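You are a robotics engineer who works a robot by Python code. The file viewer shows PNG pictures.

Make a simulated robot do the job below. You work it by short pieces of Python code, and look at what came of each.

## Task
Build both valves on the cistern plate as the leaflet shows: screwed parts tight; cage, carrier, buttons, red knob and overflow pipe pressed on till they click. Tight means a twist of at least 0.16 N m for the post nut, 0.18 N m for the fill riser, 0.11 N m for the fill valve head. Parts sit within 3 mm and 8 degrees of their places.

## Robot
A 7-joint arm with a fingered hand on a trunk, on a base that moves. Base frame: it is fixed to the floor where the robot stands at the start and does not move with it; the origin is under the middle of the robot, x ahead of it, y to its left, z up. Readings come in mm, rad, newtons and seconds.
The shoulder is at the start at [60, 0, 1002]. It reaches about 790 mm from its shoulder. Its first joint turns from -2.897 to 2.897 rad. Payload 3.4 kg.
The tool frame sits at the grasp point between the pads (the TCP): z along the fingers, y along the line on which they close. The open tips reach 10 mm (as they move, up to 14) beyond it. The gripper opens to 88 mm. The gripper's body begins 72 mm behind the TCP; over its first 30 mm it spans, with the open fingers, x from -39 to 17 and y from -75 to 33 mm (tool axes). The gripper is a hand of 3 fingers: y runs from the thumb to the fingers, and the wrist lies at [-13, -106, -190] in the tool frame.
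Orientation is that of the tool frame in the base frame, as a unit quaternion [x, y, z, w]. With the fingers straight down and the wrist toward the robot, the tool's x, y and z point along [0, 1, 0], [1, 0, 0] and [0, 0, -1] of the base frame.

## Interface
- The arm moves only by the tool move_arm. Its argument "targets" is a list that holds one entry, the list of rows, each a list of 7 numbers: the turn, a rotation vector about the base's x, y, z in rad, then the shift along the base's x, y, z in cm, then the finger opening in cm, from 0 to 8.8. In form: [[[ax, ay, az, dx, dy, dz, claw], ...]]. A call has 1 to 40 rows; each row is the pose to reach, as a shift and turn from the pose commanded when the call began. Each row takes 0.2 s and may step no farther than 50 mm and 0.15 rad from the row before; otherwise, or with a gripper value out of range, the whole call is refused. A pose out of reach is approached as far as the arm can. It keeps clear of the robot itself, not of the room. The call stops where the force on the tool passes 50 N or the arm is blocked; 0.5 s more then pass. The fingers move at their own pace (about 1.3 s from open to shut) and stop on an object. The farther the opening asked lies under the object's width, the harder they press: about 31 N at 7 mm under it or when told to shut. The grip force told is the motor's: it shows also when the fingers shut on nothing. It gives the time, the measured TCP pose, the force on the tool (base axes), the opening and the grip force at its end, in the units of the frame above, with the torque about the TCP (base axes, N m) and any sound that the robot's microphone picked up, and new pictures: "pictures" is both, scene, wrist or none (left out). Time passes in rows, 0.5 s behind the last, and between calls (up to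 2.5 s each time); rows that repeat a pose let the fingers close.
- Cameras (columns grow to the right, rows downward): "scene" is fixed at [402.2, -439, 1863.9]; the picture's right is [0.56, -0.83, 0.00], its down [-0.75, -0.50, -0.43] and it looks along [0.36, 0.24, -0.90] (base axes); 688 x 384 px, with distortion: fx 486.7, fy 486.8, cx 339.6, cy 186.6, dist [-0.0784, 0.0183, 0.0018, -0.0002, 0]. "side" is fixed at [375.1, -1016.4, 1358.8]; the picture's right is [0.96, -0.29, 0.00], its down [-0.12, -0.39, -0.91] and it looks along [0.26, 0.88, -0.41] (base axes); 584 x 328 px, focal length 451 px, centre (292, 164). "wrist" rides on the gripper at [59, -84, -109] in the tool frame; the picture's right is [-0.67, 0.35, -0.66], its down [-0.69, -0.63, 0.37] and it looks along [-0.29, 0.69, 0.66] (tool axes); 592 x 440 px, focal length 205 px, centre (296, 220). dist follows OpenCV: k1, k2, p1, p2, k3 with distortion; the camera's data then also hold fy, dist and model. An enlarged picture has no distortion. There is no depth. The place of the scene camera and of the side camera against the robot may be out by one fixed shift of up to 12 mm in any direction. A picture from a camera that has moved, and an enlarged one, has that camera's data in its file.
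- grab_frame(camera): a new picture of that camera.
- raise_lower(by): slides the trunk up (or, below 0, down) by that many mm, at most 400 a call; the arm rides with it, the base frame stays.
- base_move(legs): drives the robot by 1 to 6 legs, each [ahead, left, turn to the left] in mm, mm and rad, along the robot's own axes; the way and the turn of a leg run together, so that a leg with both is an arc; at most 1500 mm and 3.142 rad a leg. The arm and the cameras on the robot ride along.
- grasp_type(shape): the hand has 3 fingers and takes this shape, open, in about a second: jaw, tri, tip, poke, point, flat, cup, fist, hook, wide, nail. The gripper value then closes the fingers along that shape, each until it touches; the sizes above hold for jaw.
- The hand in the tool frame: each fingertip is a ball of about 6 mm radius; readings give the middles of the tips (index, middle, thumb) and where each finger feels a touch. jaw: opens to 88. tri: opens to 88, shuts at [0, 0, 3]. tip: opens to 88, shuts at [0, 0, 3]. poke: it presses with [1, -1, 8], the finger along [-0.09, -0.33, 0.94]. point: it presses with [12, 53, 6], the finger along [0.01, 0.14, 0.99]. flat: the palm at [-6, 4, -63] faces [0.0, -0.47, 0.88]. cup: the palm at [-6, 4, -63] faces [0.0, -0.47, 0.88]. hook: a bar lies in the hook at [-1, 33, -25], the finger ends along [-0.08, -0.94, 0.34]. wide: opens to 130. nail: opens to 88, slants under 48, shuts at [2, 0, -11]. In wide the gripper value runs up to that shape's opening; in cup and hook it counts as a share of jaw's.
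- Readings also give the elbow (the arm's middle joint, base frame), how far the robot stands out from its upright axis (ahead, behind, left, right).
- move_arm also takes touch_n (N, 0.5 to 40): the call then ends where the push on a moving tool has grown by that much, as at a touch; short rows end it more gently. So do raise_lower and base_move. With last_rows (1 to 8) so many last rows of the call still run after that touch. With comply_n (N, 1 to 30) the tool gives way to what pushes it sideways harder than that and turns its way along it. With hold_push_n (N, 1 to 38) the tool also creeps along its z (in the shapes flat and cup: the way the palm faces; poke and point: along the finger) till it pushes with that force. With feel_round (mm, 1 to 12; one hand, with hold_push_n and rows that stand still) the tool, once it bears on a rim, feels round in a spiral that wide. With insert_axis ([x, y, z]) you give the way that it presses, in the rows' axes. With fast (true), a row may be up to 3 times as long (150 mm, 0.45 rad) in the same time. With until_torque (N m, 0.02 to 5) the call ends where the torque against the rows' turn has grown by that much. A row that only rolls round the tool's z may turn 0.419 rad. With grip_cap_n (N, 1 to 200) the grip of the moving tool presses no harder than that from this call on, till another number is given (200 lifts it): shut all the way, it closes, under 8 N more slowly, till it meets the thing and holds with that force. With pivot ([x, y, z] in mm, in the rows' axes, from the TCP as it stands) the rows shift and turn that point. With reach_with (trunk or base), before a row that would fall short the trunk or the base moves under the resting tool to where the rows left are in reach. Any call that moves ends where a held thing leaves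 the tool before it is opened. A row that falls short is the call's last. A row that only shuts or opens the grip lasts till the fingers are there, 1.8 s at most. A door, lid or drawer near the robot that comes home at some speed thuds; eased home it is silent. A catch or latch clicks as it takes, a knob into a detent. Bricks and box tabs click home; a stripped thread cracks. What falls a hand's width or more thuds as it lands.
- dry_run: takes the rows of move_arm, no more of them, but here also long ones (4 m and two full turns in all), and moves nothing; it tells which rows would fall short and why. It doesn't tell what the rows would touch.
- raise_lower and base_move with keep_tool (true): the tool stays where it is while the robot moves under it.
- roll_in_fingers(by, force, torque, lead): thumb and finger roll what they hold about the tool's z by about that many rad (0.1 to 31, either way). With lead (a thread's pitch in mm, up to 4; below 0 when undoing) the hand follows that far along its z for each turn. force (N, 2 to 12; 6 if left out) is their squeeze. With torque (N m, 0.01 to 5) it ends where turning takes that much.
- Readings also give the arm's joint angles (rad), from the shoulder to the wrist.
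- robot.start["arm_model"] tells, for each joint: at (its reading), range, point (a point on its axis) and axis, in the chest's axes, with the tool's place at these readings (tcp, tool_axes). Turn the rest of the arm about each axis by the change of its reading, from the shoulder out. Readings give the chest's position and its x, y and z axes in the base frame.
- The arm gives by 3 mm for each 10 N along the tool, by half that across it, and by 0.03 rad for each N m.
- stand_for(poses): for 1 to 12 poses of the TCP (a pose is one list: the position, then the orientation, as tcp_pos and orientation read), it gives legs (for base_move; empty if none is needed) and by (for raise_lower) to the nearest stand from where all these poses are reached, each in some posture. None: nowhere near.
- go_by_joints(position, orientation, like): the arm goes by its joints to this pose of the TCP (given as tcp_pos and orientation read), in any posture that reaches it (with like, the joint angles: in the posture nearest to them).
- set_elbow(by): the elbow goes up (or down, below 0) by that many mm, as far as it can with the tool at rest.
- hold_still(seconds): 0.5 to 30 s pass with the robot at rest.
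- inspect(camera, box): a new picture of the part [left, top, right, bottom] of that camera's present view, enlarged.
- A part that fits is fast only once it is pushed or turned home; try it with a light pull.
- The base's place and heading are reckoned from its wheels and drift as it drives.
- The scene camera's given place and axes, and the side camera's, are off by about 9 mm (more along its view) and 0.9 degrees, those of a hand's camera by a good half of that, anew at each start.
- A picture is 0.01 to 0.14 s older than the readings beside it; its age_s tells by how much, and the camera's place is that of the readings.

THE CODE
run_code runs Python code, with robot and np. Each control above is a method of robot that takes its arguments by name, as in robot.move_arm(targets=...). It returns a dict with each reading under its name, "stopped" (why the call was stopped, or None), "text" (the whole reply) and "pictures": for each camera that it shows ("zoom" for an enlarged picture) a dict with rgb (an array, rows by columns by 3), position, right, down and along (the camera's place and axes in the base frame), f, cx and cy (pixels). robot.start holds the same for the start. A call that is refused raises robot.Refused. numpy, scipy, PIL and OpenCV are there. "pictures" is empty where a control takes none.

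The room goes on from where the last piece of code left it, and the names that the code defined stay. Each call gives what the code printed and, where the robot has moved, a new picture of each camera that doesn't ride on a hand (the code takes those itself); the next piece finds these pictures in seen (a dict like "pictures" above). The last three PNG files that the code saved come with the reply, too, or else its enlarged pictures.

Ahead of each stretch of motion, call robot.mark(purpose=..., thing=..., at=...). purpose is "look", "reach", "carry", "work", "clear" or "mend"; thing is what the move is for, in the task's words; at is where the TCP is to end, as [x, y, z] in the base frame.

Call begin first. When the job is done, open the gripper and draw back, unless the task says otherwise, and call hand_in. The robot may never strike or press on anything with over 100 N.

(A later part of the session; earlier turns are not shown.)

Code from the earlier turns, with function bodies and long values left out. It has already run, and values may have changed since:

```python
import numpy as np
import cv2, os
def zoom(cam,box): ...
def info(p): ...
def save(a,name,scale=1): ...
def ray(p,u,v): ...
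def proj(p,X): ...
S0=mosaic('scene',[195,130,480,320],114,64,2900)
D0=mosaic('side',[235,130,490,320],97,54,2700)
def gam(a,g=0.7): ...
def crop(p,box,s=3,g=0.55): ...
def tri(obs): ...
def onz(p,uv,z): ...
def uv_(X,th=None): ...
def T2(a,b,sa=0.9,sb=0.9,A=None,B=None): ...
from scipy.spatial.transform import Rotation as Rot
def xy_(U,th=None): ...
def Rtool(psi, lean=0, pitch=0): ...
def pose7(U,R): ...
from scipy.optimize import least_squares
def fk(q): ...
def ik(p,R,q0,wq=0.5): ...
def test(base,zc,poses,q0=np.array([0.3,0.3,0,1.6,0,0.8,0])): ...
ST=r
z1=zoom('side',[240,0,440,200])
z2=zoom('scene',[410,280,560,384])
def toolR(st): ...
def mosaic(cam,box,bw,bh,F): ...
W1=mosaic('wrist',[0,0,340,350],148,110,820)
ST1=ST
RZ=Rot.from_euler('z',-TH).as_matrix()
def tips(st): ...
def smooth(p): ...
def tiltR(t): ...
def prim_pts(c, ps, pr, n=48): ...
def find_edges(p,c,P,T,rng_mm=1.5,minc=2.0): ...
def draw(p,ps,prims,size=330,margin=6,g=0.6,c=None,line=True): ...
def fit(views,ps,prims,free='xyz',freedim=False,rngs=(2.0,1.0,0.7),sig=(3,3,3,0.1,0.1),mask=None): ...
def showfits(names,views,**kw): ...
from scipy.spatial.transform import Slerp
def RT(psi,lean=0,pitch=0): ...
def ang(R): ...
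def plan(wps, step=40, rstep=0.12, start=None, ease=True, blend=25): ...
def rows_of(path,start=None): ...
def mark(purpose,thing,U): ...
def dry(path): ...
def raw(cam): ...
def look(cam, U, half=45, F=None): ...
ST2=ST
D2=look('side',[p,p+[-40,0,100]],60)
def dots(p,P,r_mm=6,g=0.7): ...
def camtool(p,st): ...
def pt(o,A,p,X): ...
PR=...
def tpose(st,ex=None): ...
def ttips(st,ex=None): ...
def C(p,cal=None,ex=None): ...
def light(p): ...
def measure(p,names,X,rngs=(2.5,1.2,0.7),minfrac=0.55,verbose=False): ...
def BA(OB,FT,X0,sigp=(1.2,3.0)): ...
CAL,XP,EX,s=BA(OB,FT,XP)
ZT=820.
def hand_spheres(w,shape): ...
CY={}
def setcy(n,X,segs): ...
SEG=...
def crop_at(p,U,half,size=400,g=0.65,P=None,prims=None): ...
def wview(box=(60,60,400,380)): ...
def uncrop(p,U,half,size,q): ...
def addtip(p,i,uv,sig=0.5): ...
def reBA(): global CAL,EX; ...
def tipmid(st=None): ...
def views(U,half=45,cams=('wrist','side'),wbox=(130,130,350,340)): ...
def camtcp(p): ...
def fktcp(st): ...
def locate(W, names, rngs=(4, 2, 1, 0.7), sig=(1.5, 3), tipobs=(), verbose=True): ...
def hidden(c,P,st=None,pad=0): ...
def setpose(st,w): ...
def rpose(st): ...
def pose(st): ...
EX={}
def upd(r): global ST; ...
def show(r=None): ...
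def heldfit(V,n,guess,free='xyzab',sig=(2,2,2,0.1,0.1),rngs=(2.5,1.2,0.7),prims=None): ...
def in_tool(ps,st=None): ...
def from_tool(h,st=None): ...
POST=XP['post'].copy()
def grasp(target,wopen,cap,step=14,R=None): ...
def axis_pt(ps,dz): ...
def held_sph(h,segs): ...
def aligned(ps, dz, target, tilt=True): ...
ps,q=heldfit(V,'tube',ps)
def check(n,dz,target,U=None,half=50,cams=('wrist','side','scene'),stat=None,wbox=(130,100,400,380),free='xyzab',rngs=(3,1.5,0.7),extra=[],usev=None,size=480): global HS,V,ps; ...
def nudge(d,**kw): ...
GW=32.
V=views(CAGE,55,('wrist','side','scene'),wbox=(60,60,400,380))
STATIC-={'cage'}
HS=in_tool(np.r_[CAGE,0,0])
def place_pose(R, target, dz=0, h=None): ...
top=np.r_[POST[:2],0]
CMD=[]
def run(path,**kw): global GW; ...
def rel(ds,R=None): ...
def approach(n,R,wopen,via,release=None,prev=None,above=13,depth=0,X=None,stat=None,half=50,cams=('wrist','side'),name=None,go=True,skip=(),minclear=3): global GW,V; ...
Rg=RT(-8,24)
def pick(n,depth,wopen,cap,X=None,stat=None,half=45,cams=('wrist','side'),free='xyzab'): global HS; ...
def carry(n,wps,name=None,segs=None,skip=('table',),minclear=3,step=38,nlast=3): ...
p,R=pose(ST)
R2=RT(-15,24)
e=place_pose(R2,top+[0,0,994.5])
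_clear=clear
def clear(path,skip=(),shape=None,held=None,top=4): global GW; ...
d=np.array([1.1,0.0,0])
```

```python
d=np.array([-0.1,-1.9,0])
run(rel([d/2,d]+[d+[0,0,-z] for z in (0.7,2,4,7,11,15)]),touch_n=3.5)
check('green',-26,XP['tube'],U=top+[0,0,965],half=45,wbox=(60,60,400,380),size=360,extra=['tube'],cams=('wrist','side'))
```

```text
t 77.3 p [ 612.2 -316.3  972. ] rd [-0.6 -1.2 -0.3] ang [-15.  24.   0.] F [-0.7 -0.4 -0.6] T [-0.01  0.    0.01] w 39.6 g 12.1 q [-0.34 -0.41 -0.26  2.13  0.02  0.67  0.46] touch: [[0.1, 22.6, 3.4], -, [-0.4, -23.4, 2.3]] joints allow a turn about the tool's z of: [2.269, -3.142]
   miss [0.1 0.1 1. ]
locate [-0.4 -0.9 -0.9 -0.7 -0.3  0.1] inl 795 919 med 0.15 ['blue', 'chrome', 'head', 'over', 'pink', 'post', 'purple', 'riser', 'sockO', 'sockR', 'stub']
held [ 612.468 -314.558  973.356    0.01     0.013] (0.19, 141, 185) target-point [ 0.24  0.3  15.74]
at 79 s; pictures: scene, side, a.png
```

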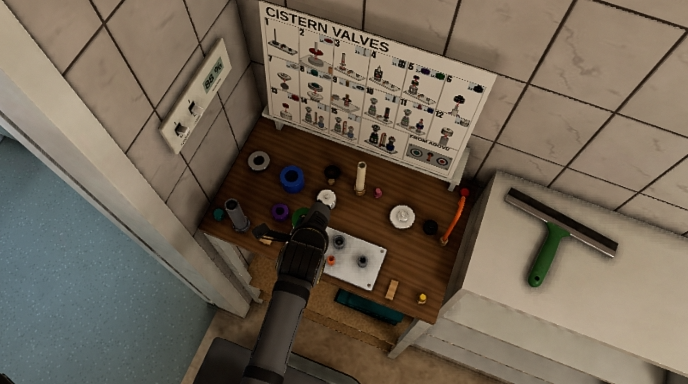

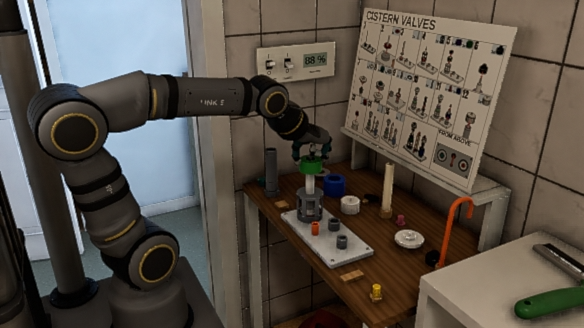

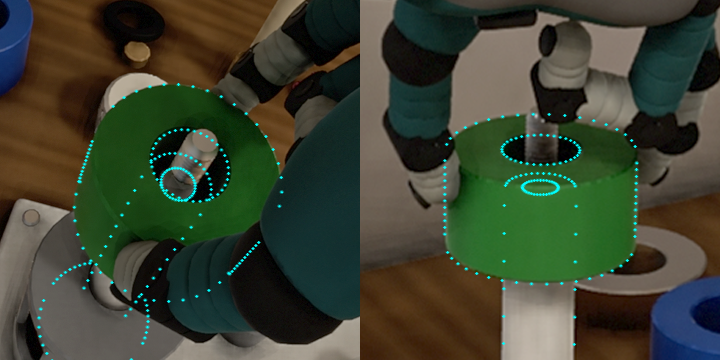

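```python
p,R=pose(ST); run(plan([(p+[0,0.3,920.8-ps[2]],)],step=18))
XP['green']=np.r_[POST[:2],920]; setcy('green',XP['green'],SEG['green'])
for ln in (20,26):
    for a in (-60,-45,-35,-25,-15,0):
        Rp=RT(a,ln); print(ln,a,[(x[0],x[1],x[2]) for x in clear([(XP['purple']+[0,0,-6]-Rp@[0,0,3],Rp,50)],top=3,skip=('purple','table'))])
```

```text
t 80.3 p [ 612.5 -316.7  918.9] rd [-0.7 -0.8 -0.7] ang [-15.   24.1  -0. ] F [ 0.5  0.3 -0.8] T [-0.01 -0.01  0.  ] w 39.6 g 12.0 q [-0.35 -0.38 -0.29  2.27  0.05  0.49  0.42] touch: [[0.5, 23.3, 2.5], -, [-0.8, -23.1, 2.6]] joints allow a turn about the tool's z of: [2.793, -3.84]
   miss [ 0.3 -0.8 -0.5]
20 -60 [(-3.3, 'riser', 'wrist'), (11.4, 'plate', 'indextip'), (14.5, 'cage', 'mid')]
20 -45 [(5.4, 'riser', 'cam'), (10.4, 'cage', 'palm'), (14.4, 'plate', 'mid')]
20 -35 [(5.4, 'riser', 'cam'), (10.2, 'cage', 'palm'), (13.9, 'green', 'palm')]
20 -25 [(6.9, 'riser', 'cam'), (8.8, 'cage', 'palm'), (9.9, 'green', 'palm')]
20 -15 [(0.7, 'green', 'wrist'), (4.7, 'tube', 'wrist'), (6.8, 'cage', 'palm')]
20 0 [(-16.2, 'tube', 'wrist'), (-11.5, 'green', 'wrist'), (-11.2, 'post', 'wrist')]
26 -60 [(5.8, 'riser', 'wrist'), (9.7, 'cage', 'mid'), (10.7, 'plate', 'indextip')]
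26 -45 [(4.0, 'cage', 'palm'), (6.6, 'riser', 'cam'), (9.0, 'green', 'palm')]
26 -35 [(2.4, 'cage', 'palm'), (7.1, 'green', 'palm'), (7.4, 'riser', 'cam')]
26 -25 [(-0.2, 'cage', 'palm'), (2.5, 'green', 'palm'), (12.7, 'tube', 'wrist')]
26 -15 [(-9.2, 'green', 'wrist'), (-2.7, 'cage', 'palm'), (-2.7, 'tube', 'wrist')]
26 0 [(-26.1, 'tube', 'wrist'), (-21.1, 'post', 'wrist'), (-20.0, 'green', 'wrist')]
at 80 s; pictures: scene, side
```

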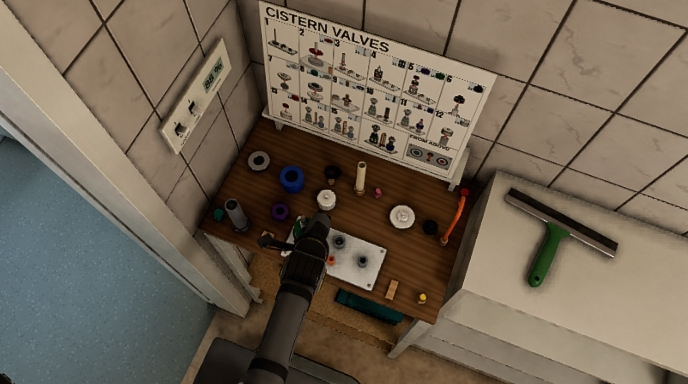

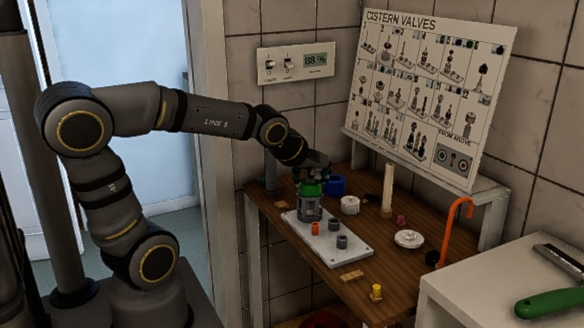

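```python
for ln,pt_ in ((0,0),(-8,0),(0,-8)):
    for a in (0,6,12,20):
        Rp=RT(a,ln,pt_); print(ln,pt_,a,[(x[0],x[1],x[2]) for x in clear([(XP['purple']+[0,0,-6]-Rp@[0,0,3],Rp,50)],top=3,shape='jaw',skip=('purple','table'))])
Rp=RT(-20); print(clear([(top+[0,0,935],Rp,36)],top=4,shape='jaw'))
```

```text
0 0 0 [(3.1, 'riser', 'cam'), (8.0, 'blue', 'index'), (23.9, 'green', 'wrist')]
0 0 6 [(8.3, 'blue', 'mid'), (11.7, 'riser', 'cam'), (18.6, 'tube', 'wrist')]
0 0 12 [(6.1, 'blue', 'mid'), (12.3, 'tube', 'wrist'), (14.7, 'green', 'wrist')]
0 0 20 [(3.7, 'tube', 'wrist'), (4.6, 'blue', 'mid'), (7.7, 'post', 'wrist')]
-8 0 0 [(0.9, 'riser', 'cam'), (8.5, 'blue', 'index'), (35.9, 'plate', 'midtip')]
-8 0 6 [(7.7, 'blue', 'mid'), (7.9, 'riser', 'cam'), (33.8, 'green', 'wrist')]
-8 0 12 [(6.4, 'blue', 'mid'), (16.3, 'riser', 'cam'), (28.8, 'green', 'wrist')]
-8 0 20 [(6.1, 'blue', 'mid'), (22.4, 'green', 'wrist'), (22.4, 'tube', 'wrist')]
0 -8 0 [(2.3, 'blue', 'index'), (2.9, 'riser', 'cam'), (23.2, 'tube', 'wrist')]
0 -8 6 [(2.4, 'blue', 'mid'), (6.0, 'riser', 'cam'), (19.1, 'tube', 'wrist')]
0 -8 12 [(-0.1, 'blue', 'mid'), (12.2, 'riser', 'cam'), (15.2, 'tube', 'wrist')]
0 -8 20 [(-1.6, 'blue', 'mid'), (10.1, 'tube', 'wrist'), (10.4, 'post', 'wrist')]
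[(4.5, 'green', 'thumbtip', 0), (8.5, 'tube', 'thumbtip', 0), (13.5, 'post', 'thumbtip', 0), (30.5, 'cage', 'thumbtip', 0)]
at 80 s; pictures: none, as the robot has not moved
```

```python
p,R=pose(ST); Rp=RT(12,-5,2)
mark('clear','green float',p+[0,0,90]); run([(p,R,60)])
b=plan([(p+[0,-3,85],),([640,-255,1020],RT(4,4))],blend=20); print(clear(b,top=3)); run(b)
mark('reach','purple ring',XP['purple']); upd(robot.grasp_type(shape='jaw')); GW=88.
approach('purple',Rp,48,[([653,-228,975],Rp,54),([653,-228,900],Rp,48)],name='purple ring',cams=('wrist','side','scene'),half=60,above=15)
print(ST['fingertips'])
```

```text
t 81.7 p [ 612.5 -316.9  919.3] rd [-0.6 -0.7 -0.8] ang [-15.   24.1  -0.1] F [ 0.1 -0.2  0.1] T [ 0.01 -0.02 -0.05] w 59.8 g 0.1 q [-0.35 -0.38 -0.29  2.27  0.04  0.49  0.42] joints allow a turn about the tool's z of: [2.793, -3.84]
   miss [-0.  -0.2  0.3]
[(4.8, 'green', 'thumbtip', 0), (8.9, 'tube', 'mid', 0), (13.9, 'post', 'mid', 0)]
t 83.8 p [ 639.1 -255.5 1020.2] rd [ 0.2  0.5 -2.4] ang [4.  3.7 0.2] F [-0.1  0.1  0.2] T [-0.05  0.01  0.  ] w 60.3 g 0.0 q [-0.41 -0.14 -0.11  1.68 -0.13  0.96  0.3 ] joints allow a turn about the tool's z of: [1.571, -1.92]
   miss [-0.9 -0.5  0.2]
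t 84.7 p [ 639.  -255.8 1020.3] rd [ 0.2  0.6 -2.4] ang [4.  3.8 0.2] F [-0.9 -0.2 -0.3] T [-0.01 -0.03  0.  ] w 80.9 g 0.0 q [-0.41 -0.14 -0.11  1.68 -0.13  0.96  0.3 ]
[(10.4, 'purple', 'thumbtip', 6), (13.8, 'blue', 'midtip', 6), (24.2, 'table', 'thumbtip', 6), (25.9, 'tube', 'wrist', 6)] 7
t 86.9 p [ 656.8 -225.9  855.6] rd [-1.8  0.6  1. ] ang [11.9 -5.1 -2. ] F [-0.3 -0.6 -0.1] T [-0.01  0.02 -0.02] w 48.0 g 0.2 q [-0.43  0.02 -0.03  2.05 -0.46  0.45  0.52] joints allow a turn about the tool's z of: [2.443, 0.0]
   miss [ 2.9  1.4 -0.2]
locate [-1.5 -0.2  0.   1.7  1.1  0.8] inl 252 288 med 0.13 ['blue', 'chrome', 'post', 'purple', 'riser', 'teal']
tips [[683.4, -215.8, 852.5], [626.1, -232.6, 851.1]] part [ 654.  -227.6  837.8]
[[4.6, 29.5, 3.7], [-8.5, 29.7, 3.1], [0.2, -30.1, 3.5]]
at 87 s; pictures: scene, side, a.png
```

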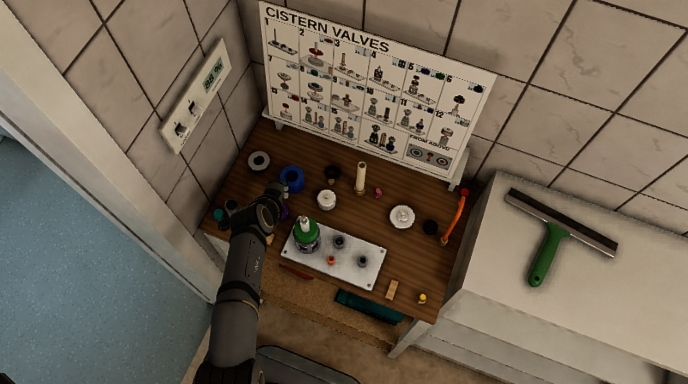

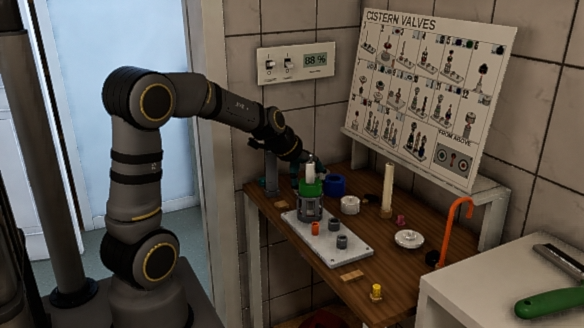

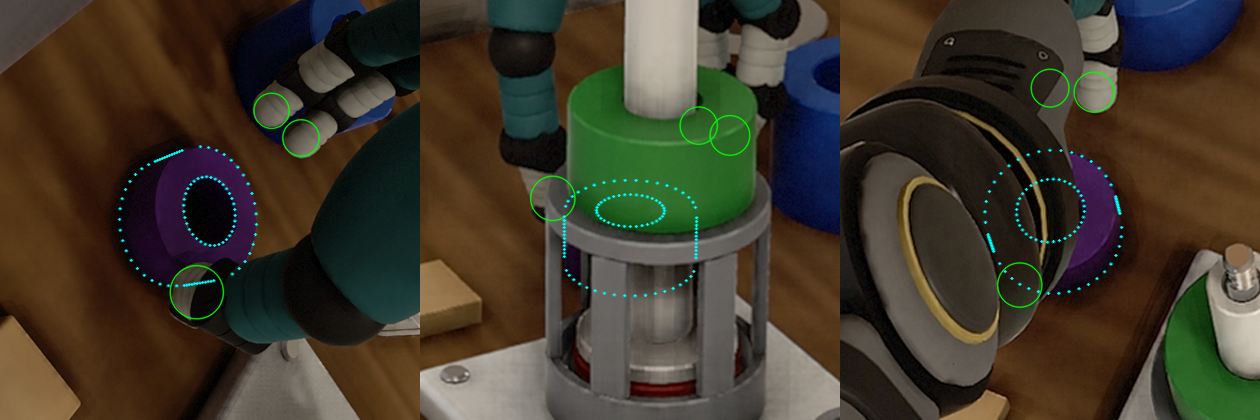

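```python
pick('purple',5.5,46,12,cams=('wrist','scene'))
p,R=pose(ST); R2=RT(-12,-5,2); e=place_pose(R2,top+[0,0,963.1+17.5+12])
if ST['grasp_force']>5 and carry('purple',[(p+[-2,0,40],),([650,-232,985],),(e+[10,30,26],R2),(e+[0,0,22],),(e,)],'purple ring'):
    check('purple',-17.5,XP['tube'],U=top+[0,0,975],half=45,wbox=(60,60,400,380),size=420,extra=['tube'])
```

```text
shift [ -1.4  -0.2 -20. ]
t 89.1 p [ 654.3 -227.   835.8] rd [ 0.7 -0.3 -0.8] ang [12.  -4.9 -1.9] F [ 0.2 -0.4  0.1] T [ 0.01  0.03 -0.01] w 31.2 g 8.8 q [-0.43  0.05 -0.03  2.09 -0.52  0.39  0.6 ] touch: [[3.2, 17.7, 2.8], [-8.6, 15.6, 3.5], [-0.9, -20.6, 3.4]] joints allow a turn about the tool's z of: [2.618, 0.0]
   miss [-1.1 -0.8  0.2]
locate [-0.6 -0.6  0.1 -0.5  2.   0. ] inl 85 89 med 0.06 ['blue', 'chrome', 'post', 'teal']
held [ 653.074 -228.361  837.84     0.001   -0.011] (0.07, 83, 87) target-point [ 0.95  0.77 -0.08]
in tool [-0.8 -0.7 -1.9] [-0.096  0.03  -0.995] [[4.9, 19.9, 2.7], [-9.1, 20.2, 3.2], [-0.1, -24.5, 1.7]]
[(14.4, 'blue', 'mid', 0), (20.7, 'post', 'held', 7), (21.2, 'riser', 'cam', 0), (23.9, 'tube', 'wrist', 0)] 11 [(12.3, 'post', 'thumbtip', 10), (14.4, 'blue', 'mid', 0)]
t 91.9 p [ 614.2 -314.7  989.4] rd [-2.   0.6  0.8] ang [-11.8  -4.6  -2.1] F [ 0.1 -0.4 -0.1] T [-0.01 -0.02 -0.01] w 29.6 g 12.2 q [-0.39 -0.28 -0.06  1.91 -0.5   0.98  0.69] touch: [[3.5, 16.3, 2.9], [-8.9, 15.9, 3.1], [-1.5, -20.7, 2.7]] joints allow a turn about the tool's z of: [1.571, -2.269]
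   miss [ 0.8 -0.6 -1.3]
locate [-1.5 -0.1  0.2 -3.   1.2  1.6] inl 792 934 med 0.16 ['blue', 'carrier', 'chrome', 'head', 'over', 'pink', 'post', 'sockO', 'sockR', 'stub', 'yellow']
held [ 611.789 -315.875  992.269    0.005    0.028] (0.17, 199, 226) target-point [  0.75   1.78 -11.68]
at 92 s; pictures: scene, side, a.png
```

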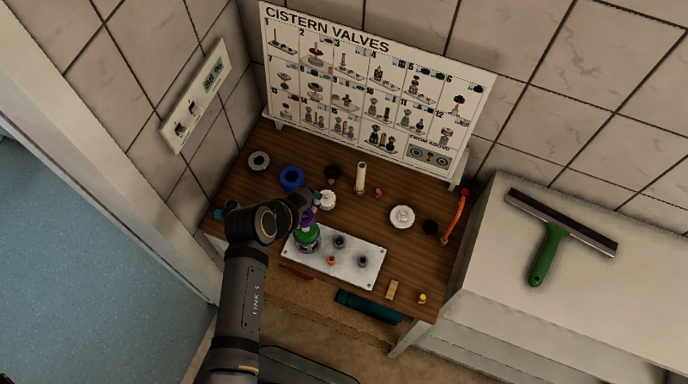

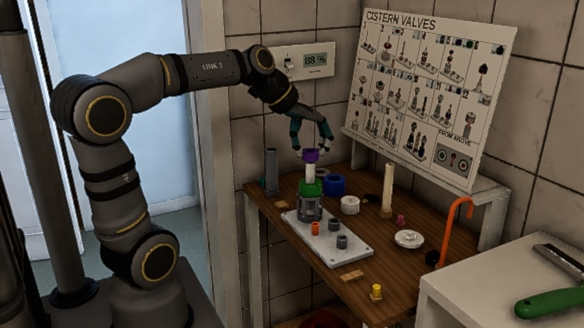

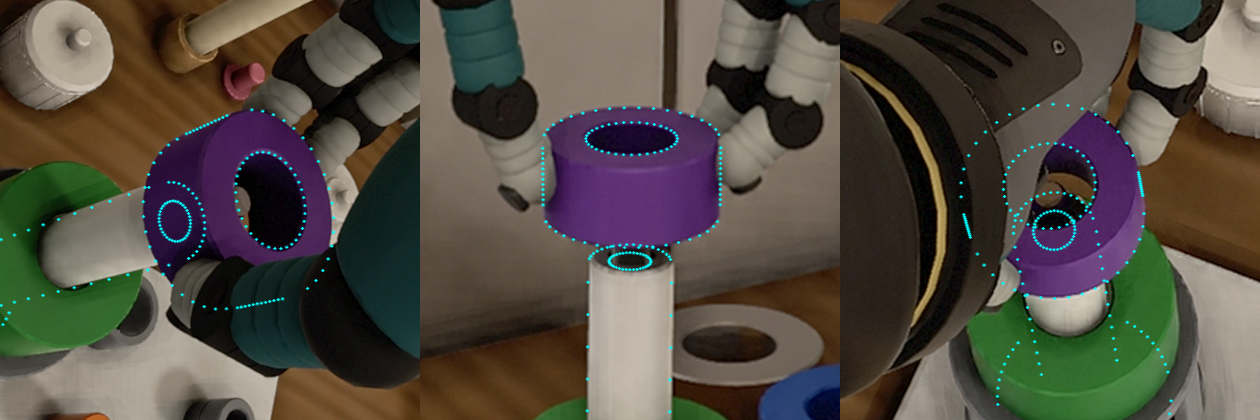

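```python
def insert(n,dz,target,depths,above=3,touch=3,tilt=True,bias=(0,0),**kw):
    e,Re=aligned(ps,dz,np.array(target)+[bias[0],bias[1],0],tilt); p,R=pose(ST); sl=Slerp([0,1],Rot.from_matrix([R,Re]))
    e0=e+[0,0,above]; n_=max(1,int(np.ceil(np.linalg.norm(e0-p)/4.5)))
    pa=[(p+(e0-p)*t,sl(t).as_matrix(),GW) for t in np.arange(1,n_+1)/n_]+[(e+[0,0,-z],Re,GW) for z in depths]
    return run(pa,touch_n=touch,**kw)
insert('purple',-17.5,XP['tube'],(-1,0.5,2,4,7,11,15))
check('purple',-17.5,XP['tube'],U=top+[0,0,965],half=45,wbox=(60,60,400,380),size=360,extra=['tube'],cams=('wrist','side'))
```

```text
t 93.6 p [ 612.9 -312.7  978.6] rd [-0.1  0.5 -0.7] ang [-11.9  -3.4  -2.1] F [-0.5  0.9 -0.1] T [ 0.01  0.02 -0.02] w 30.0 g 12.1 q [-0.39 -0.28 -0.06  1.95 -0.49  0.94  0.7 ] touch: [[3.9, 15.1, 3.1], [-8.7, 15.8, 3.1], [-1.3, -18.3, 3.6]] joints allow a turn about the tool's z of: [1.745, -2.269] stopped in row 6: the force on the tool changed by as much as was asked; the commanded pose now lies on the row's line, as far along as the tool got
   miss [-2.   0.6 15.9]
locate [-0.8  0.2  0.2 -2.2 -0.2  2.1] inl 711 869 med 0.17 ['blue', 'chrome', 'head', 'over', 'pink', 'post', 'sockO', 'sockR', 'stub', 'yellow']
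held [ 611.207 -313.603  981.522   -0.001    0.027] (0.11, 168, 176) target-point [ 1.21 -0.51 -0.93]
at 94 s; pictures: scene, side, a.png
```

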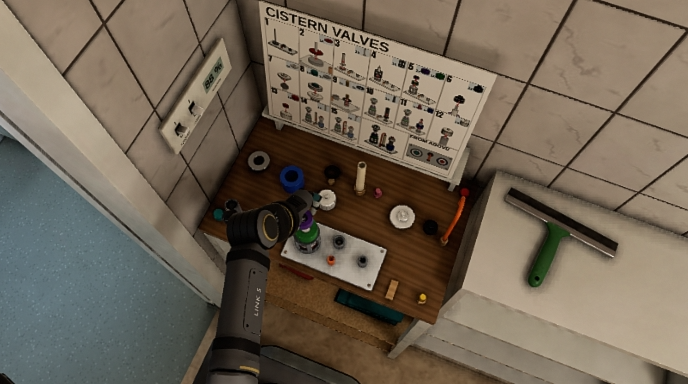

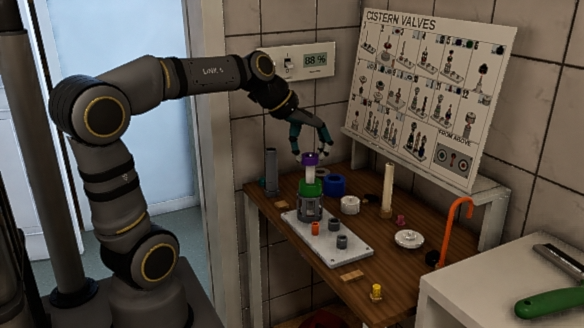

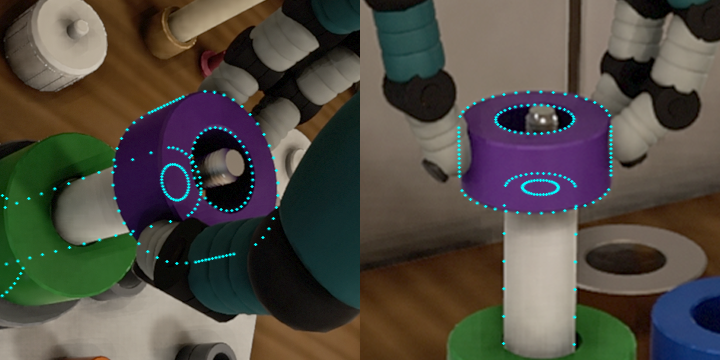

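```python
acc=np.zeros(2); accf=np.zeros(2)
for st0,rows,kw,r in CMD:
    d=RZ@np.array(rows[-1][3:6])*10; a=(pose(r)[0]-pose(st0)[0]-d)[:2]; f_=(fktcp(r)-fktcp(st0)-d)[:2]; acc+=a; accf+=f_
    print(r['clock'],len(rows),'d',d.round(0),'cum',acc.round(1),'cumfk',accf.round(1),'EX',EX.get(r['clock'],np.zeros(6))[:2].round(1) if r['clock'] in EX else '', 'F',(RZ@r['ft_force']).round(0),'dq',np.round(np.array(r['joint angles'])-st0['joint angles'],3))
```

```text
51.2 7 d [ -2.   2. -14.] cum [0.5 1. ] cumfk [-0.4  1.8] EX [-0.4  0.6] F [-1. -0. -0.] dq [-0.005 -0.001  0.002  0.049  0.008 -0.045 -0.012]
52.5 5 d [  0.  -1. -46.] cum [-0.3  1.1] cumfk [-0.1  0.5] EX [ 0.5 -0.2] F [0. 1. 1.] dq [-0.049  0.033 -0.074  0.119  0.088 -0.142 -0.122]
54.8 9 d [  0.   0. -18.] cum [ 0.2 -0.1] cumfk [-1.   0.7] EX [-0.3  1. ] F [-2. -1.  5.] dq [-0.03   0.019 -0.036  0.033  0.045 -0.047 -0.056]
55.9 5 d [0. 0. 4.] cum [1.2 1. ] cumfk [-1.   1.3] EX  F [-2. -2. -5.] dq [ 0.007 -0.002  0.01  -0.005 -0.011  0.009  0.01 ]
58.2 1 d [0. 0. 0.] cum [0.5 3. ] cumfk [-1.8  2.1] EX  F [ 0. -1. -1.] dq [ 0.    -0.005  0.002  0.007  0.002 -0.007  0.   ]
60.5 9 d [  32. -242.  -34.] cum [0.2 1.6] cumfk [-0.6  1.4] EX [-1.6  0.3] F [-1. -0. -1.] dq [ 0.311  0.707 -0.555 -0.431  0.81   0.628 -0.954]
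63.2 6 d [  2.   1. -17.] cum [ 0.6 -0. ] cumfk [-0.5 -1.2] EX [-1.4  0.6] F [-1. -0.  1.] dq [ 0.03   0.035  0.031  0.012  0.045 -0.014 -0.042]
66.1 12 d [-36. 241. 148.] cum [-0.1  0.7] cumfk [-0.7 -0.5] EX [-0.3 -0.4] F [0. 0. 1.] dq [-0.208 -0.843  0.763  0.208 -1.256 -0.366  1.644]
67.8 7 d [  1.   0. -17.] cum [0.  2.3] cumfk [-0.7  1.5] EX [-0.2 -0.5] F [-0. -0.  0.] dq [ 0.     0.005  0.004  0.008  0.001 -0.014  0.   ]
77.3 8 d [ -0.  -2. -15.] cum [0.1 2.4] cumfk [-0.9  0.7] EX [-0.4 -0.9] F [-1. -0. -1.] dq [ 0.     0.    -0.013  0.049  0.007 -0.047 -0.017]
80.3 5 d [ -0.   0. -53.] cum [0.5 1.6] cumfk [-0.2  0.5] EX  F [ 0.  0. -1.] dq [-0.012  0.032 -0.031  0.145  0.03  -0.177 -0.042]
81.7 1 d [0. 0. 0.] cum [0.4 1.5] cumfk [0.3 0.2] EX  F [-0.  0. -1.] dq [ 0.     0.     0.    -0.002 -0.002  0.     0.   ]
83.8 9 d [ 27.  62. 101.] cum [-0.5  0.9] cumfk [-0.1  0.6] EX  F [-0.  0.  0.] dq [-0.065  0.239  0.178 -0.588 -0.174  0.472 -0.121]
86.9 7 d [  15.   28. -165.] cum [2.5 2.3] cumfk [0.7 1.2] EX [-1.5 -0.2] F [-0. -1. -0.] dq [-0.017  0.167  0.082  0.365 -0.33  -0.513  0.225]
89.1 6 d [ -1.  -0. -20.] cum [1.4 1.5] cumfk [1. 0.] EX [-0.6 -0.6] F [-0. -1. -0.] dq [-0.002  0.027 -0.005  0.04  -0.066 -0.06   0.072]
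91.9 11 d [-41. -87. 155.] cum [2.2 1. ] cumfk [ 0.1 -0.3] EX [-1.5 -0.1] F [ 0. -0. -0.] dq [ 0.037 -0.327 -0.028 -0.176  0.026  0.596  0.089]
93.6 9 d [  1.   1. -27.] cum [0.2 1.5] cumfk [-0.9  0.9] EX [-0.8  0.2] F [-1.  1. -0.] dq [ 0.003 -0.007 -0.002  0.04   0.009 -0.042  0.019]
at 94 s; pictures: none, as the robot has not moved
```

```python
def slidein(d,depths=(0.7,2,4,7,11,15),touch=3.5,**kw):
    d=np.array([d[0],d[1],0.]); return run(rel([d/2,d]+[d+[0,0,-z] for z in depths]),touch_n=touch,**kw)
z_top=ps[2]; z0=pose(ST)[0][2]
r=slidein((1.3,-0.6))
if not r['stopped']:
    p,R=pose(ST); zt=z_top+(p[2]-z0); run(plan([(p+[0,0,938.6-zt],)],step=14))
check('purple',-17.5,XP['green'],U=top+[0,0,950],half=60,wbox=(60,60,400,380),size=400,cams=('wrist','side'))
```

```text
t 96.0 p [ 615.1 -314.   963.6] rd [-1.3  1.   0.2] ang [-11.9  -3.5  -2. ] F [-0.3  0.1 -1.3] T [-0.01  0.01 -0.02] w 30.0 g 12.0 q [-0.38 -0.27 -0.06  2.   -0.5   0.89  0.73] touch: [[4.9, 15.2, 3.4], [-9.6, 16.2, 3.0], [-0.7, -19.1, 2.7]] joints allow a turn about the tool's z of: [1.745, -2.443]
   miss [ 0.9 -0.7 -0.1]
t 97.4 p [ 614.4 -311.2  936.5] rd [ 0.3 -0.2 -0.4] ang [-11.9  -3.5  -2. ] F [-0.2 -0.2 -0.8] T [0.   0.   0.01] w 29.6 g 11.3 q [-0.37 -0.26 -0.05  2.07 -0.54  0.82  0.78] touch: [[2.4, 16.8, 3.7], [-7.1, 15.7, 3.6], [-1.2, -19.4, 2.5]] joints allow a turn about the tool's z of: [2.094, -2.618]
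   miss [-0.6  2.9  0.8]
locate [ 0.  -1.3 -0.3  0.2  0.3  3. ] inl 617 720 med 0.14 ['blue', 'chrome', 'head', 'over', 'post', 'sockO', 'sockR', 'stub', 'yellow']
held [ 613.617 -313.682  938.8      0.001    0.042] (0.13, 116, 141) target-point [-1.17 -0.18 -1.32]
at 97 s; pictures: scene, side, a.png
```

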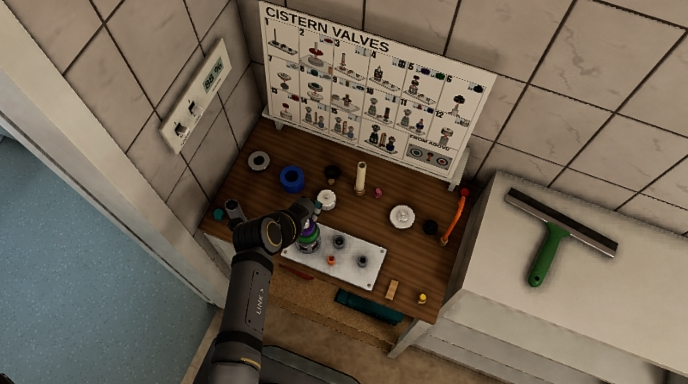

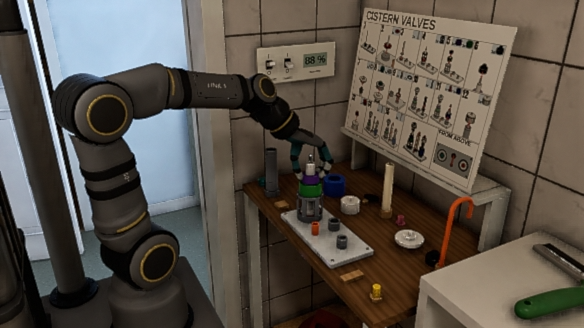

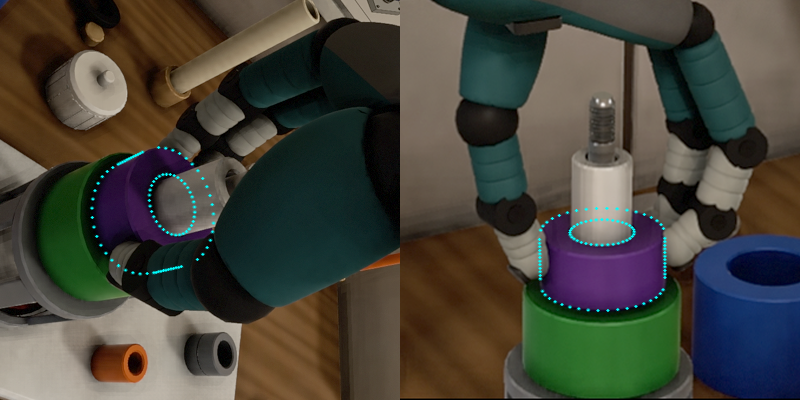

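```python
def hand_overlay(p,st,U,half,size=480,extra=None):
    im=crop_at(p,U,half,size); c=C(p); ctr=proj(c,U); s=size/2/(half*c['f']/((np.array(U)-c['position'])@c['along']))
    nm,Sx,r=hand_spheres(st['width'],st['shape']); t,R=tpose(st); Sx=Sx@R.T+t; m=np.zeros((size,size),np.uint8)
    for X,rr in zip(Sx,r):
        q=(proj(c,X)-ctr)*s+size/2; cv2.circle(m,(int(q[0]),int(q[1])),int(s*rr*c['f']/((X-c['position'])@c['along'])),255,-1)
    cs,_=cv2.findContours(m,cv2.RETR_LIST,cv2.CHAIN_APPROX_NONE); cv2.drawContours(im,cs,-1,(255,255,0),1); return im
z2['cam']='scene'; z1['cam']='side'
p1=pose(ST1)[0]; p2=pose(ST2)[0]
save(np.hstack([hand_overlay(z2,ST1,p1+[-35,0,90],85,520),hand_overlay(D2,ST2,p2+[-30,10,60],100,520),hand_overlay(z1,ST1,p1+[-40,0,90],130,520)]),'a.png')
def hookpts(x):
    o=np.array([x[0],x[1],0]); Rr=Rot.from_rotvec([x[2],x[3],0]).as_matrix()@Rot.from_euler('z',x[4]).as_matrix(); zt,rad,ztip=x[5:8]
    P=[[0,0,z] for z in np.linspace(30,zt,14)]+[[rad-rad*np.cos(a),0,zt+rad*np.sin(a)] for a in np.linspace(0.2,2.94,14)]+[[2*rad,0,z] for z in np.linspace(zt,ztip,5)]
    return np.array(P)@Rr.T+o+[0,0,ZT+0.5]
def fit_tube(views,fun,x0,rad,sig,rngs=(4,2,1,0.7),mask=None):
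    x=np.array(x0,float); cs=[C(p) for p in views]
    def edge(c,x):
        P=fun(x); T=np.gradient(P,axis=0); T/=np.linalg.norm(T,axis=1)[:,None]; n=np.cross(T,P-c['position']); n/=np.linalg.norm(n,axis=1)[:,None]
        return np.vstack([P+rad*n,P-rad*n]),np.vstack([T,T])
    for rg in rngs:
        E=[]
        for p,c in zip(views,cs):
            P,T=edge(c,x); e,nn,ok=find_edges(p,c,P,T,rg)
            if mask is not None: ok&=mask(c,P)
            E.append((c,e,nn,ok,np.mean((P-c['position'])@c['along'])/c['f']))
        s=least_squares(lambda y:np.concatenate([(((proj(c,edge(c,y)[0])-e)*nn).sum(1)*k)[ok]/0.2 for c,e,nn,ok,k in E]+[(y-x0)/sig]),x,loss='cauchy'); x=s.x
    return x,(round(np.median(np.abs(s.fun))*0.2,2),int((np.abs(s.fun)<2).sum()),len(s.fun))
print(tri([(C(S0),np.array((1441,402))/.9),(C(D0),np.array((1260,472))/.9)])[0],tri([(C(S0),np.array((1357,592))/.9),(C(D0),np.array((1108,736))/.9)])[0])
HK,q=fit_tube([S0,D0,W1],hookpts,np.array([725,-594,0,0.02,0,132,23,112]),4.2,np.array([3,3,.05,.05,.2,5,2,0.01])); print(HK.round(3),q)
def dotsP(p,P,U,half,size=420):
    im=crop_at(p,U,half,size); c=C(p); ctr=proj(c,U); s=size/2/(half*c['f']/((np.array(U)-c['position'])@c['along']))
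    for q in (proj(c,P)-ctr)*s+size/2: cv2.circle(im,(int(q[0]),int(q[1])),1,(0,255,255),-1)
    return im
save(np.hstack([dotsP(v,hookpts(HK),[750,-594,900],90) for v in (S0,D0,W1)]),'b.png')
```

```text
[ 776.6122896  -595.69216124  931.47511143] [ 725.03675123 -595.00712168  842.86643252]
[ 724.335 -594.874    0.002    0.059   -0.009  132.795   22.628  112.   ] (np.float64(0.16), 159, 196)
at 97 s; pictures: a.png, b.png
```

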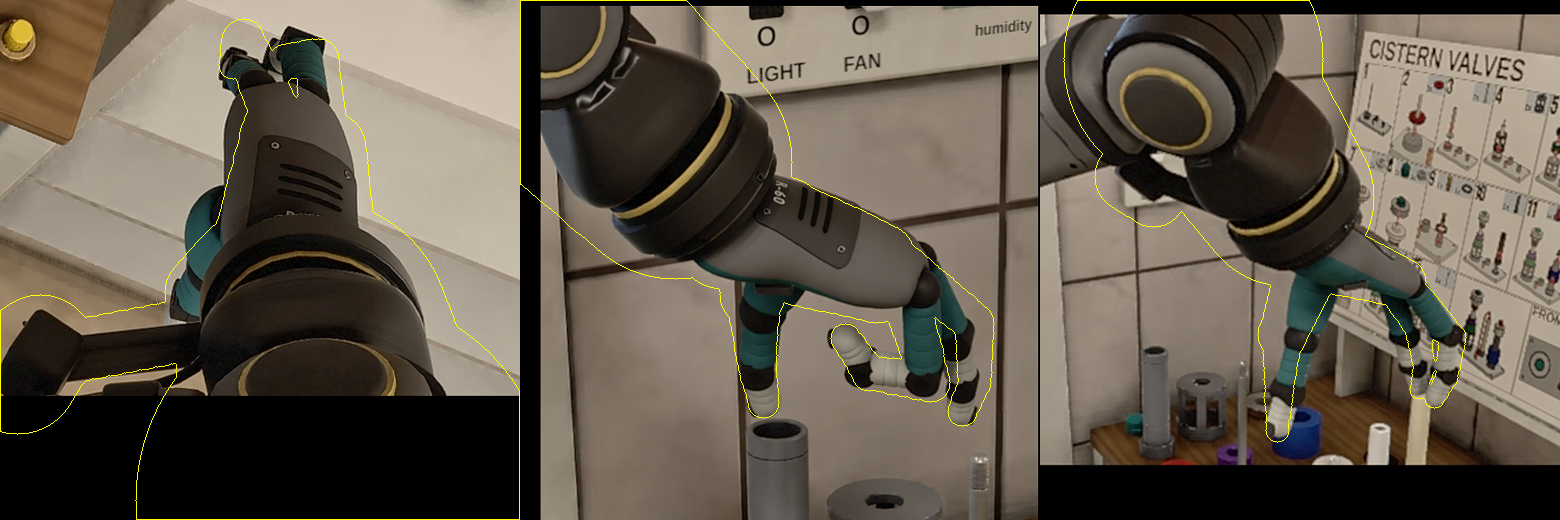

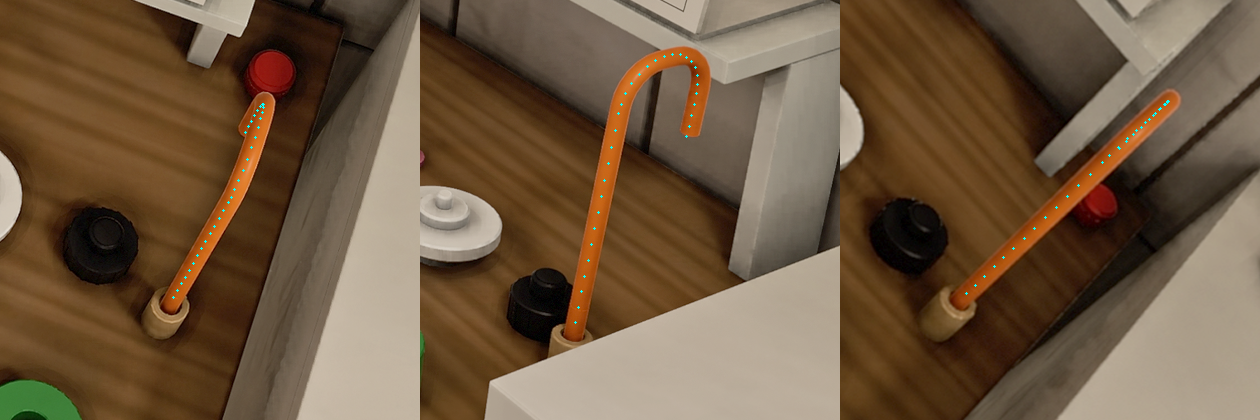

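```python
CY['hook']=[(P[0],P[1],4.3,P[2]-4.3,P[2]+4.3) for P in hookpts(HK)]+[(724.3,-594.9,10,820,843)]
XP['purple']=np.r_[POST[:2],937.5]; setcy('purple',XP['purple'],SEG['purple'])
NUT=XP['nut']
for ln,pt_ in ((0,0),(-10,0)):
  for a in (-75,-60,-45,-35,-25,-10,60,90):
    Rp=RT(a,ln,pt_); print(ln,a,[(x[0],x[1],x[2]) for x in clear([(NUT+[0,0,-12]-Rp@[0,0,3],Rp,42)],top=3,shape='tip',skip=('nut','table'))])
```

```text
0 -75 [(-0.5, 'hook', 'mid'), (4.0, 'leaf1', 'cam'), (4.1, 'carrier', 'thumbtip')]
0 -60 [(1.9, 'hook', 'palm'), (7.7, 'carrier', 'thumbtip'), (34.9, 'leaf1', 'cam')]
0 -45 [(3.3, 'hook', 'palm'), (13.4, 'carrier', 'thumbtip'), (47.7, 'shelf', 'palm')]
0 -35 [(3.7, 'hook', 'palm'), (18.1, 'carrier', 'thumbtip'), (46.5, 'shelf', 'palm')]
0 -25 [(3.1, 'hook', 'palm'), (23.1, 'carrier', 'thumbtip'), (45.6, 'shelf', 'palm')]
0 -10 [(-0.1, 'hook', 'palm'), (30.8, 'carrier', 'thumbtip'), (44.7, 'shelf', 'palm')]
0 60 [(-25.9, 'hook', 'wrist'), (7.5, 'carrier', 'indextip'), (28.3, 'unit', 'wrist')]
0 90 [(-23.4, 'hook', 'wrist'), (1.9, 'carrier', 'indextip'), (21.3, 'shelf', 'wrist')]
-10 -75 [(-15.9, 'leaf1', 'cam'), (-15.5, 'shelf', 'cam'), (3.5, 'carrier', 'thumbtip')]
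-10 -60 [(6.0, 'carrier', 'thumbtip'), (13.3, 'hook', 'mid'), (16.6, 'leaf1', 'cam')]
-10 -45 [(11.3, 'carrier', 'thumbtip'), (16.9, 'hook', 'palm'), (33.8, 'over', 'cam')]
-10 -35 [(15.7, 'carrier', 'thumbtip'), (17.8, 'hook', 'palm'), (40.2, 'shelf', 'palm')]
-10 -25 [(17.8, 'hook', 'palm'), (20.5, 'carrier', 'thumbtip'), (41.1, 'shelf', 'palm')]
-10 -10 [(15.4, 'hook', 'palm'), (28.2, 'carrier', 'thumbtip'), (42.8, 'shelf', 'mid')]
-10 60 [(-22.0, 'hook', 'wrist'), (5.4, 'carrier', 'index'), (35.1, 'unit', 'wrist')]
-10 90 [(-25.0, 'hook', 'wrist'), (1.5, 'carrier', 'indextip'), (19.6, 'unit', 'cam')]
at 97 s; pictures: none, as the robot has not moved
```

```python
p,R=pose(ST); Rn=RT(-35,-5)
mark('clear','purple ring',p+[0,0,70]); run([(p,R,48)])
b=plan([(p+[0,0,68],),([655,-400,1015],RT(-25,-5))],blend=20); print(clear(b,top=3)); run(b)
mark('reach','post nut',NUT); upd(robot.grasp_type(shape='tip')); GW=86.
approach('nut',Rn,44,[([728,-515,950],Rn,50),([742,-540,875],Rn,44)],name='post nut',cams=('wrist','side','scene'),half=60,above=10)
print(ST['fingertips'])
```

```text
t 98.7 p [ 614.2 -311.6  936.5] rd [ 0.3 -0.2 -0.4] ang [-11.9  -3.5  -2. ] F [-0.2  0.1 -0.3] T [ 0.    0.01 -0.02] w 47.2 g 0.2 q [-0.37 -0.26 -0.05  2.08 -0.54  0.82  0.78] joints allow a turn about the tool's z of: [2.094, -2.618]
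   miss [-0.2 -0.4 -0. ]
[(3.4, 'purple', 'thumbtip', 0), (10.7, 'green', 'thumbtip', 0), (13.4, 'tube', 'thumbtip', 1)]
t 100.5 p [ 656.3 -398.8 1013.6] rd [-0.3 -1.7  1. ] ang [-25.1  -4.6   0. ] F [ 0.3 -0.9  0.6] T [ 0.05 -0.   -0.02] w 48.0 g 0.0 q [-0.27 -0.1  -0.18  1.65 -0.44  1.08  0.61] joints allow a turn about the tool's z of: [1.396, -2.094]
   miss [ 1.3  1.2 -1.4]
t 101.4 p [ 656.2 -398.6 1013.7] rd [-0.3 -1.7  1. ] ang [-25.1  -4.6  -0.1] F [ 0.4  0.9 -0.1] T [0.   0.02 0.03] w 82.0 g 0.0 q [-0.27 -0.1  -0.18  1.66 -0.44  1.08  0.61]
[(9.6, 'hook', 'mid', 8), (14.3, 'nut', 'thumbtip', 8), (22.8, 'carrier', 'thumbtip', 8), (25.6, 'shelf', 'index', 6)] 9
t 103.7 p [ 745.2 -561.2  857.1] rd [ 1.6 -0.4  0.3] ang [-35.   -5.1   0.3] F [ 0.1  1.2 -0.5] T [ 0.02 -0.01 -0.01] w 43.8 g 0.1 q [ 0.03  0.42 -0.33  1.54 -0.23  0.62  0.44] joints allow a turn about the tool's z of: [1.396, -1.745]
   miss [-2.1 -2.9  0.1]
locate [ -0.3  -0.5  -0.5 -17.4  -0.1   1.6] inl 155 191 med 0.19 ['carrier', 'nut']
tips [[767.3, -577.6, 854.7], [721.9, -546.4, 852.6]] part [ 747.2 -558.5  844. ]
[[0.0, 27.4, 2.0], [-7.2, -3.6, -39.8], [-0.2, -27.7, 3.9]]
at 104 s; pictures: scene, side, a.png
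```

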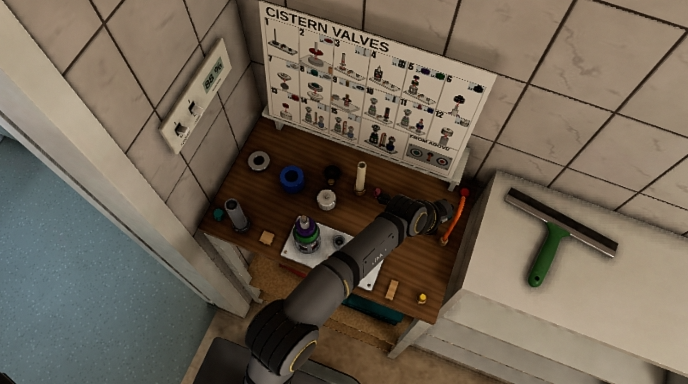

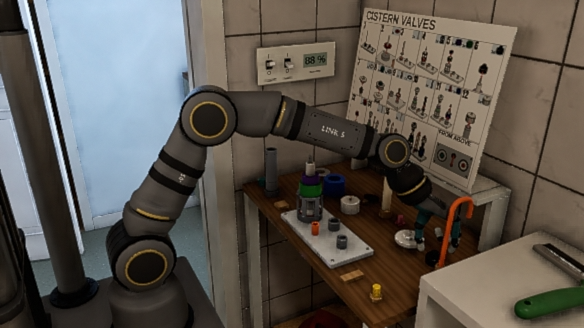

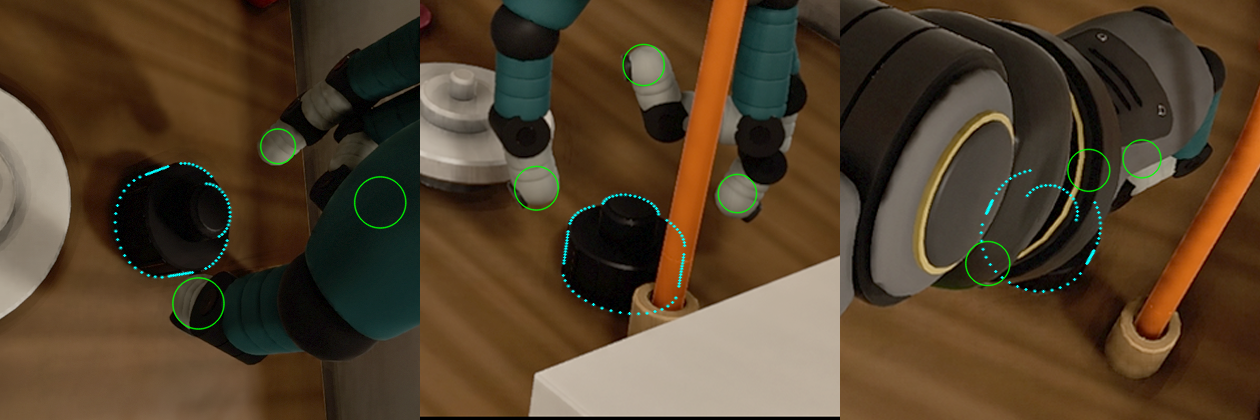

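```python
EX.pop(ST['clock']); locate(V[0],['nut'],sig=(1.5,2)); print(tipmid().round(1))
print(heldfit([V[1]],'carrier',np.r_[XP['carrier'],0,0])); 
STATIC.discard('carrier')
pick('nut',13.5,42,12,stat=['nut'],cams=('wrist','side'))
```

```text
locate [ 0.2 -2.5 -2.3 -0.1  0.  -0. ] inl 80 96 med 0.17 ['nut']
[ 745.1 -563.9  851.9]
(array([ 743.28071062, -491.00822629,  851.41462106,   -0.00778125,    0.00734012]), (0.14, 51, 73))
shift [  2.1   5.3 -21.4]
t 106.4 p [ 748.9 -557.3  837.3] rd [-0.3  0.9 -1.3] ang [-35.   -5.1   0.1] F [-0.1  0.   0.1] T [-0.03 -0.   -0.02] w 24.1 g 12.3 q [ 0.01  0.45 -0.34  1.57 -0.24  0.57  0.48] touch: [[-0.9, 15.3, 2.4], -, [-0.4, -15.6, 2.3]] joints allow a turn about the tool's z of: [1.396, -1.745]
   miss [ 1.6 -1.4  1.6]
locate [-0.3  0.  -2.   0.  -0.1 -0. ] inl 33 36 med 0.09 ['nut']
held [ 747.779 -557.574  843.132   -0.017    0.167] (0.24, 60, 97) target-point [-0.59 -0.96  0.83]
in tool [-1.4 -0.6 -7.8] [ 0.038 -0.111 -0.993] [[-0.9, 18.3, 2.5], [-6.5, -3.4, -44.2], [0.1, -19.7, 1.5]]
at 106 s; pictures: scene, side, a.png
```

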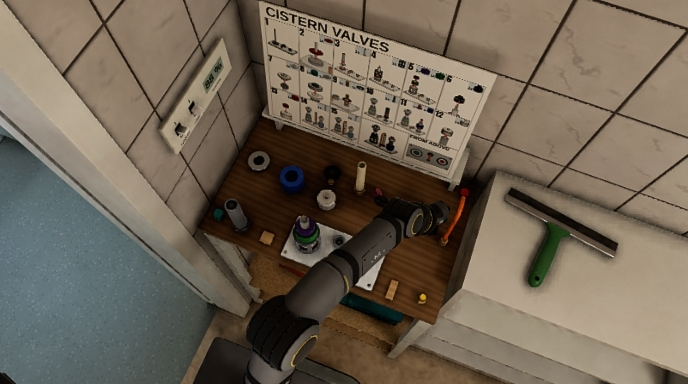

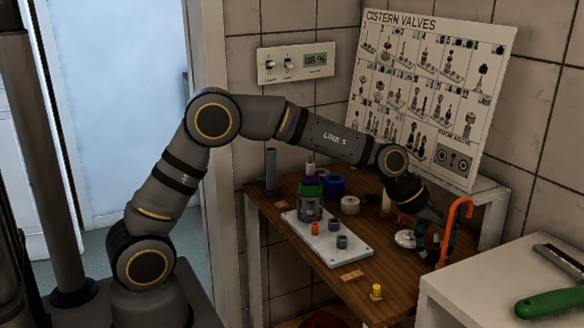

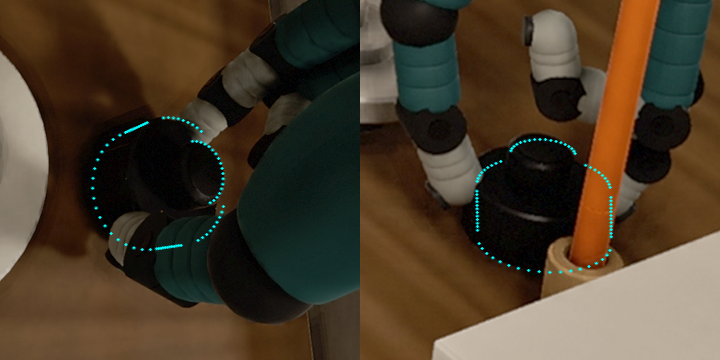

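```python
EX.pop(ST['clock'],None)
save(np.hstack([crop_at(v,NUT+[0,0,-10],30,600,g=0.42,P=ttips(ST)) for v in V]),'a.png'); print(ttips(ST))
```

```text
[[ 763.26927744 -568.72254731  834.8188845 ]
 [ 744.77103292 -557.48775661  881.87984951]
 [ 732.75518572 -546.05292851  835.8081215 ]]
at 106 s; pictures: a.png
```

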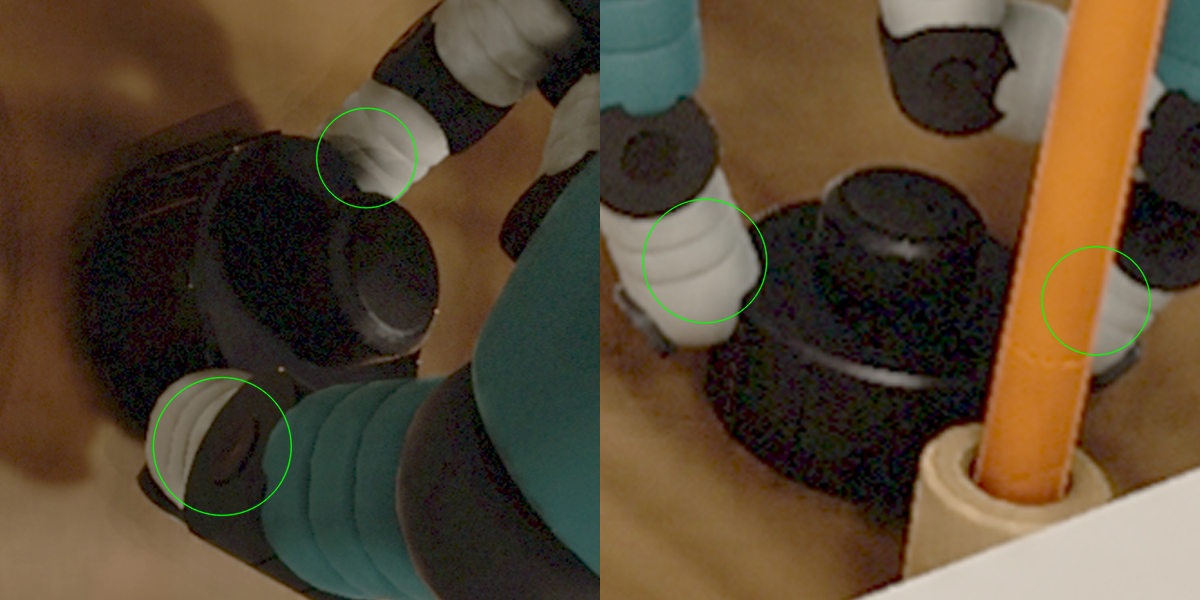

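```python
PR['nut']=[('c',0,7.6,'far'),('s',-7,-2,8),('c',-9,15.9,'far2'),('s',-22,-11,16),('c',-24,16,'near')]
ps_,q=heldfit([V[1]],'nut',np.r_[NUT,0,0],rngs=(1.5,0.8)); print(ps_,q)
save(np.hstack([crop_at(v,NUT+[0,0,-10],30,500,g=0.42,prims=[(NUT,PR['nut']+[('c',-9.3,15.7,'near')])]) for v in (D0,V[1],V[0])]),'a.png')
```

```text
[ 737.91407983 -566.71320606  852.78082902    0.05116046    0.00293025] (0.2, 65, 105)
at 106 s; pictures: a.png
```

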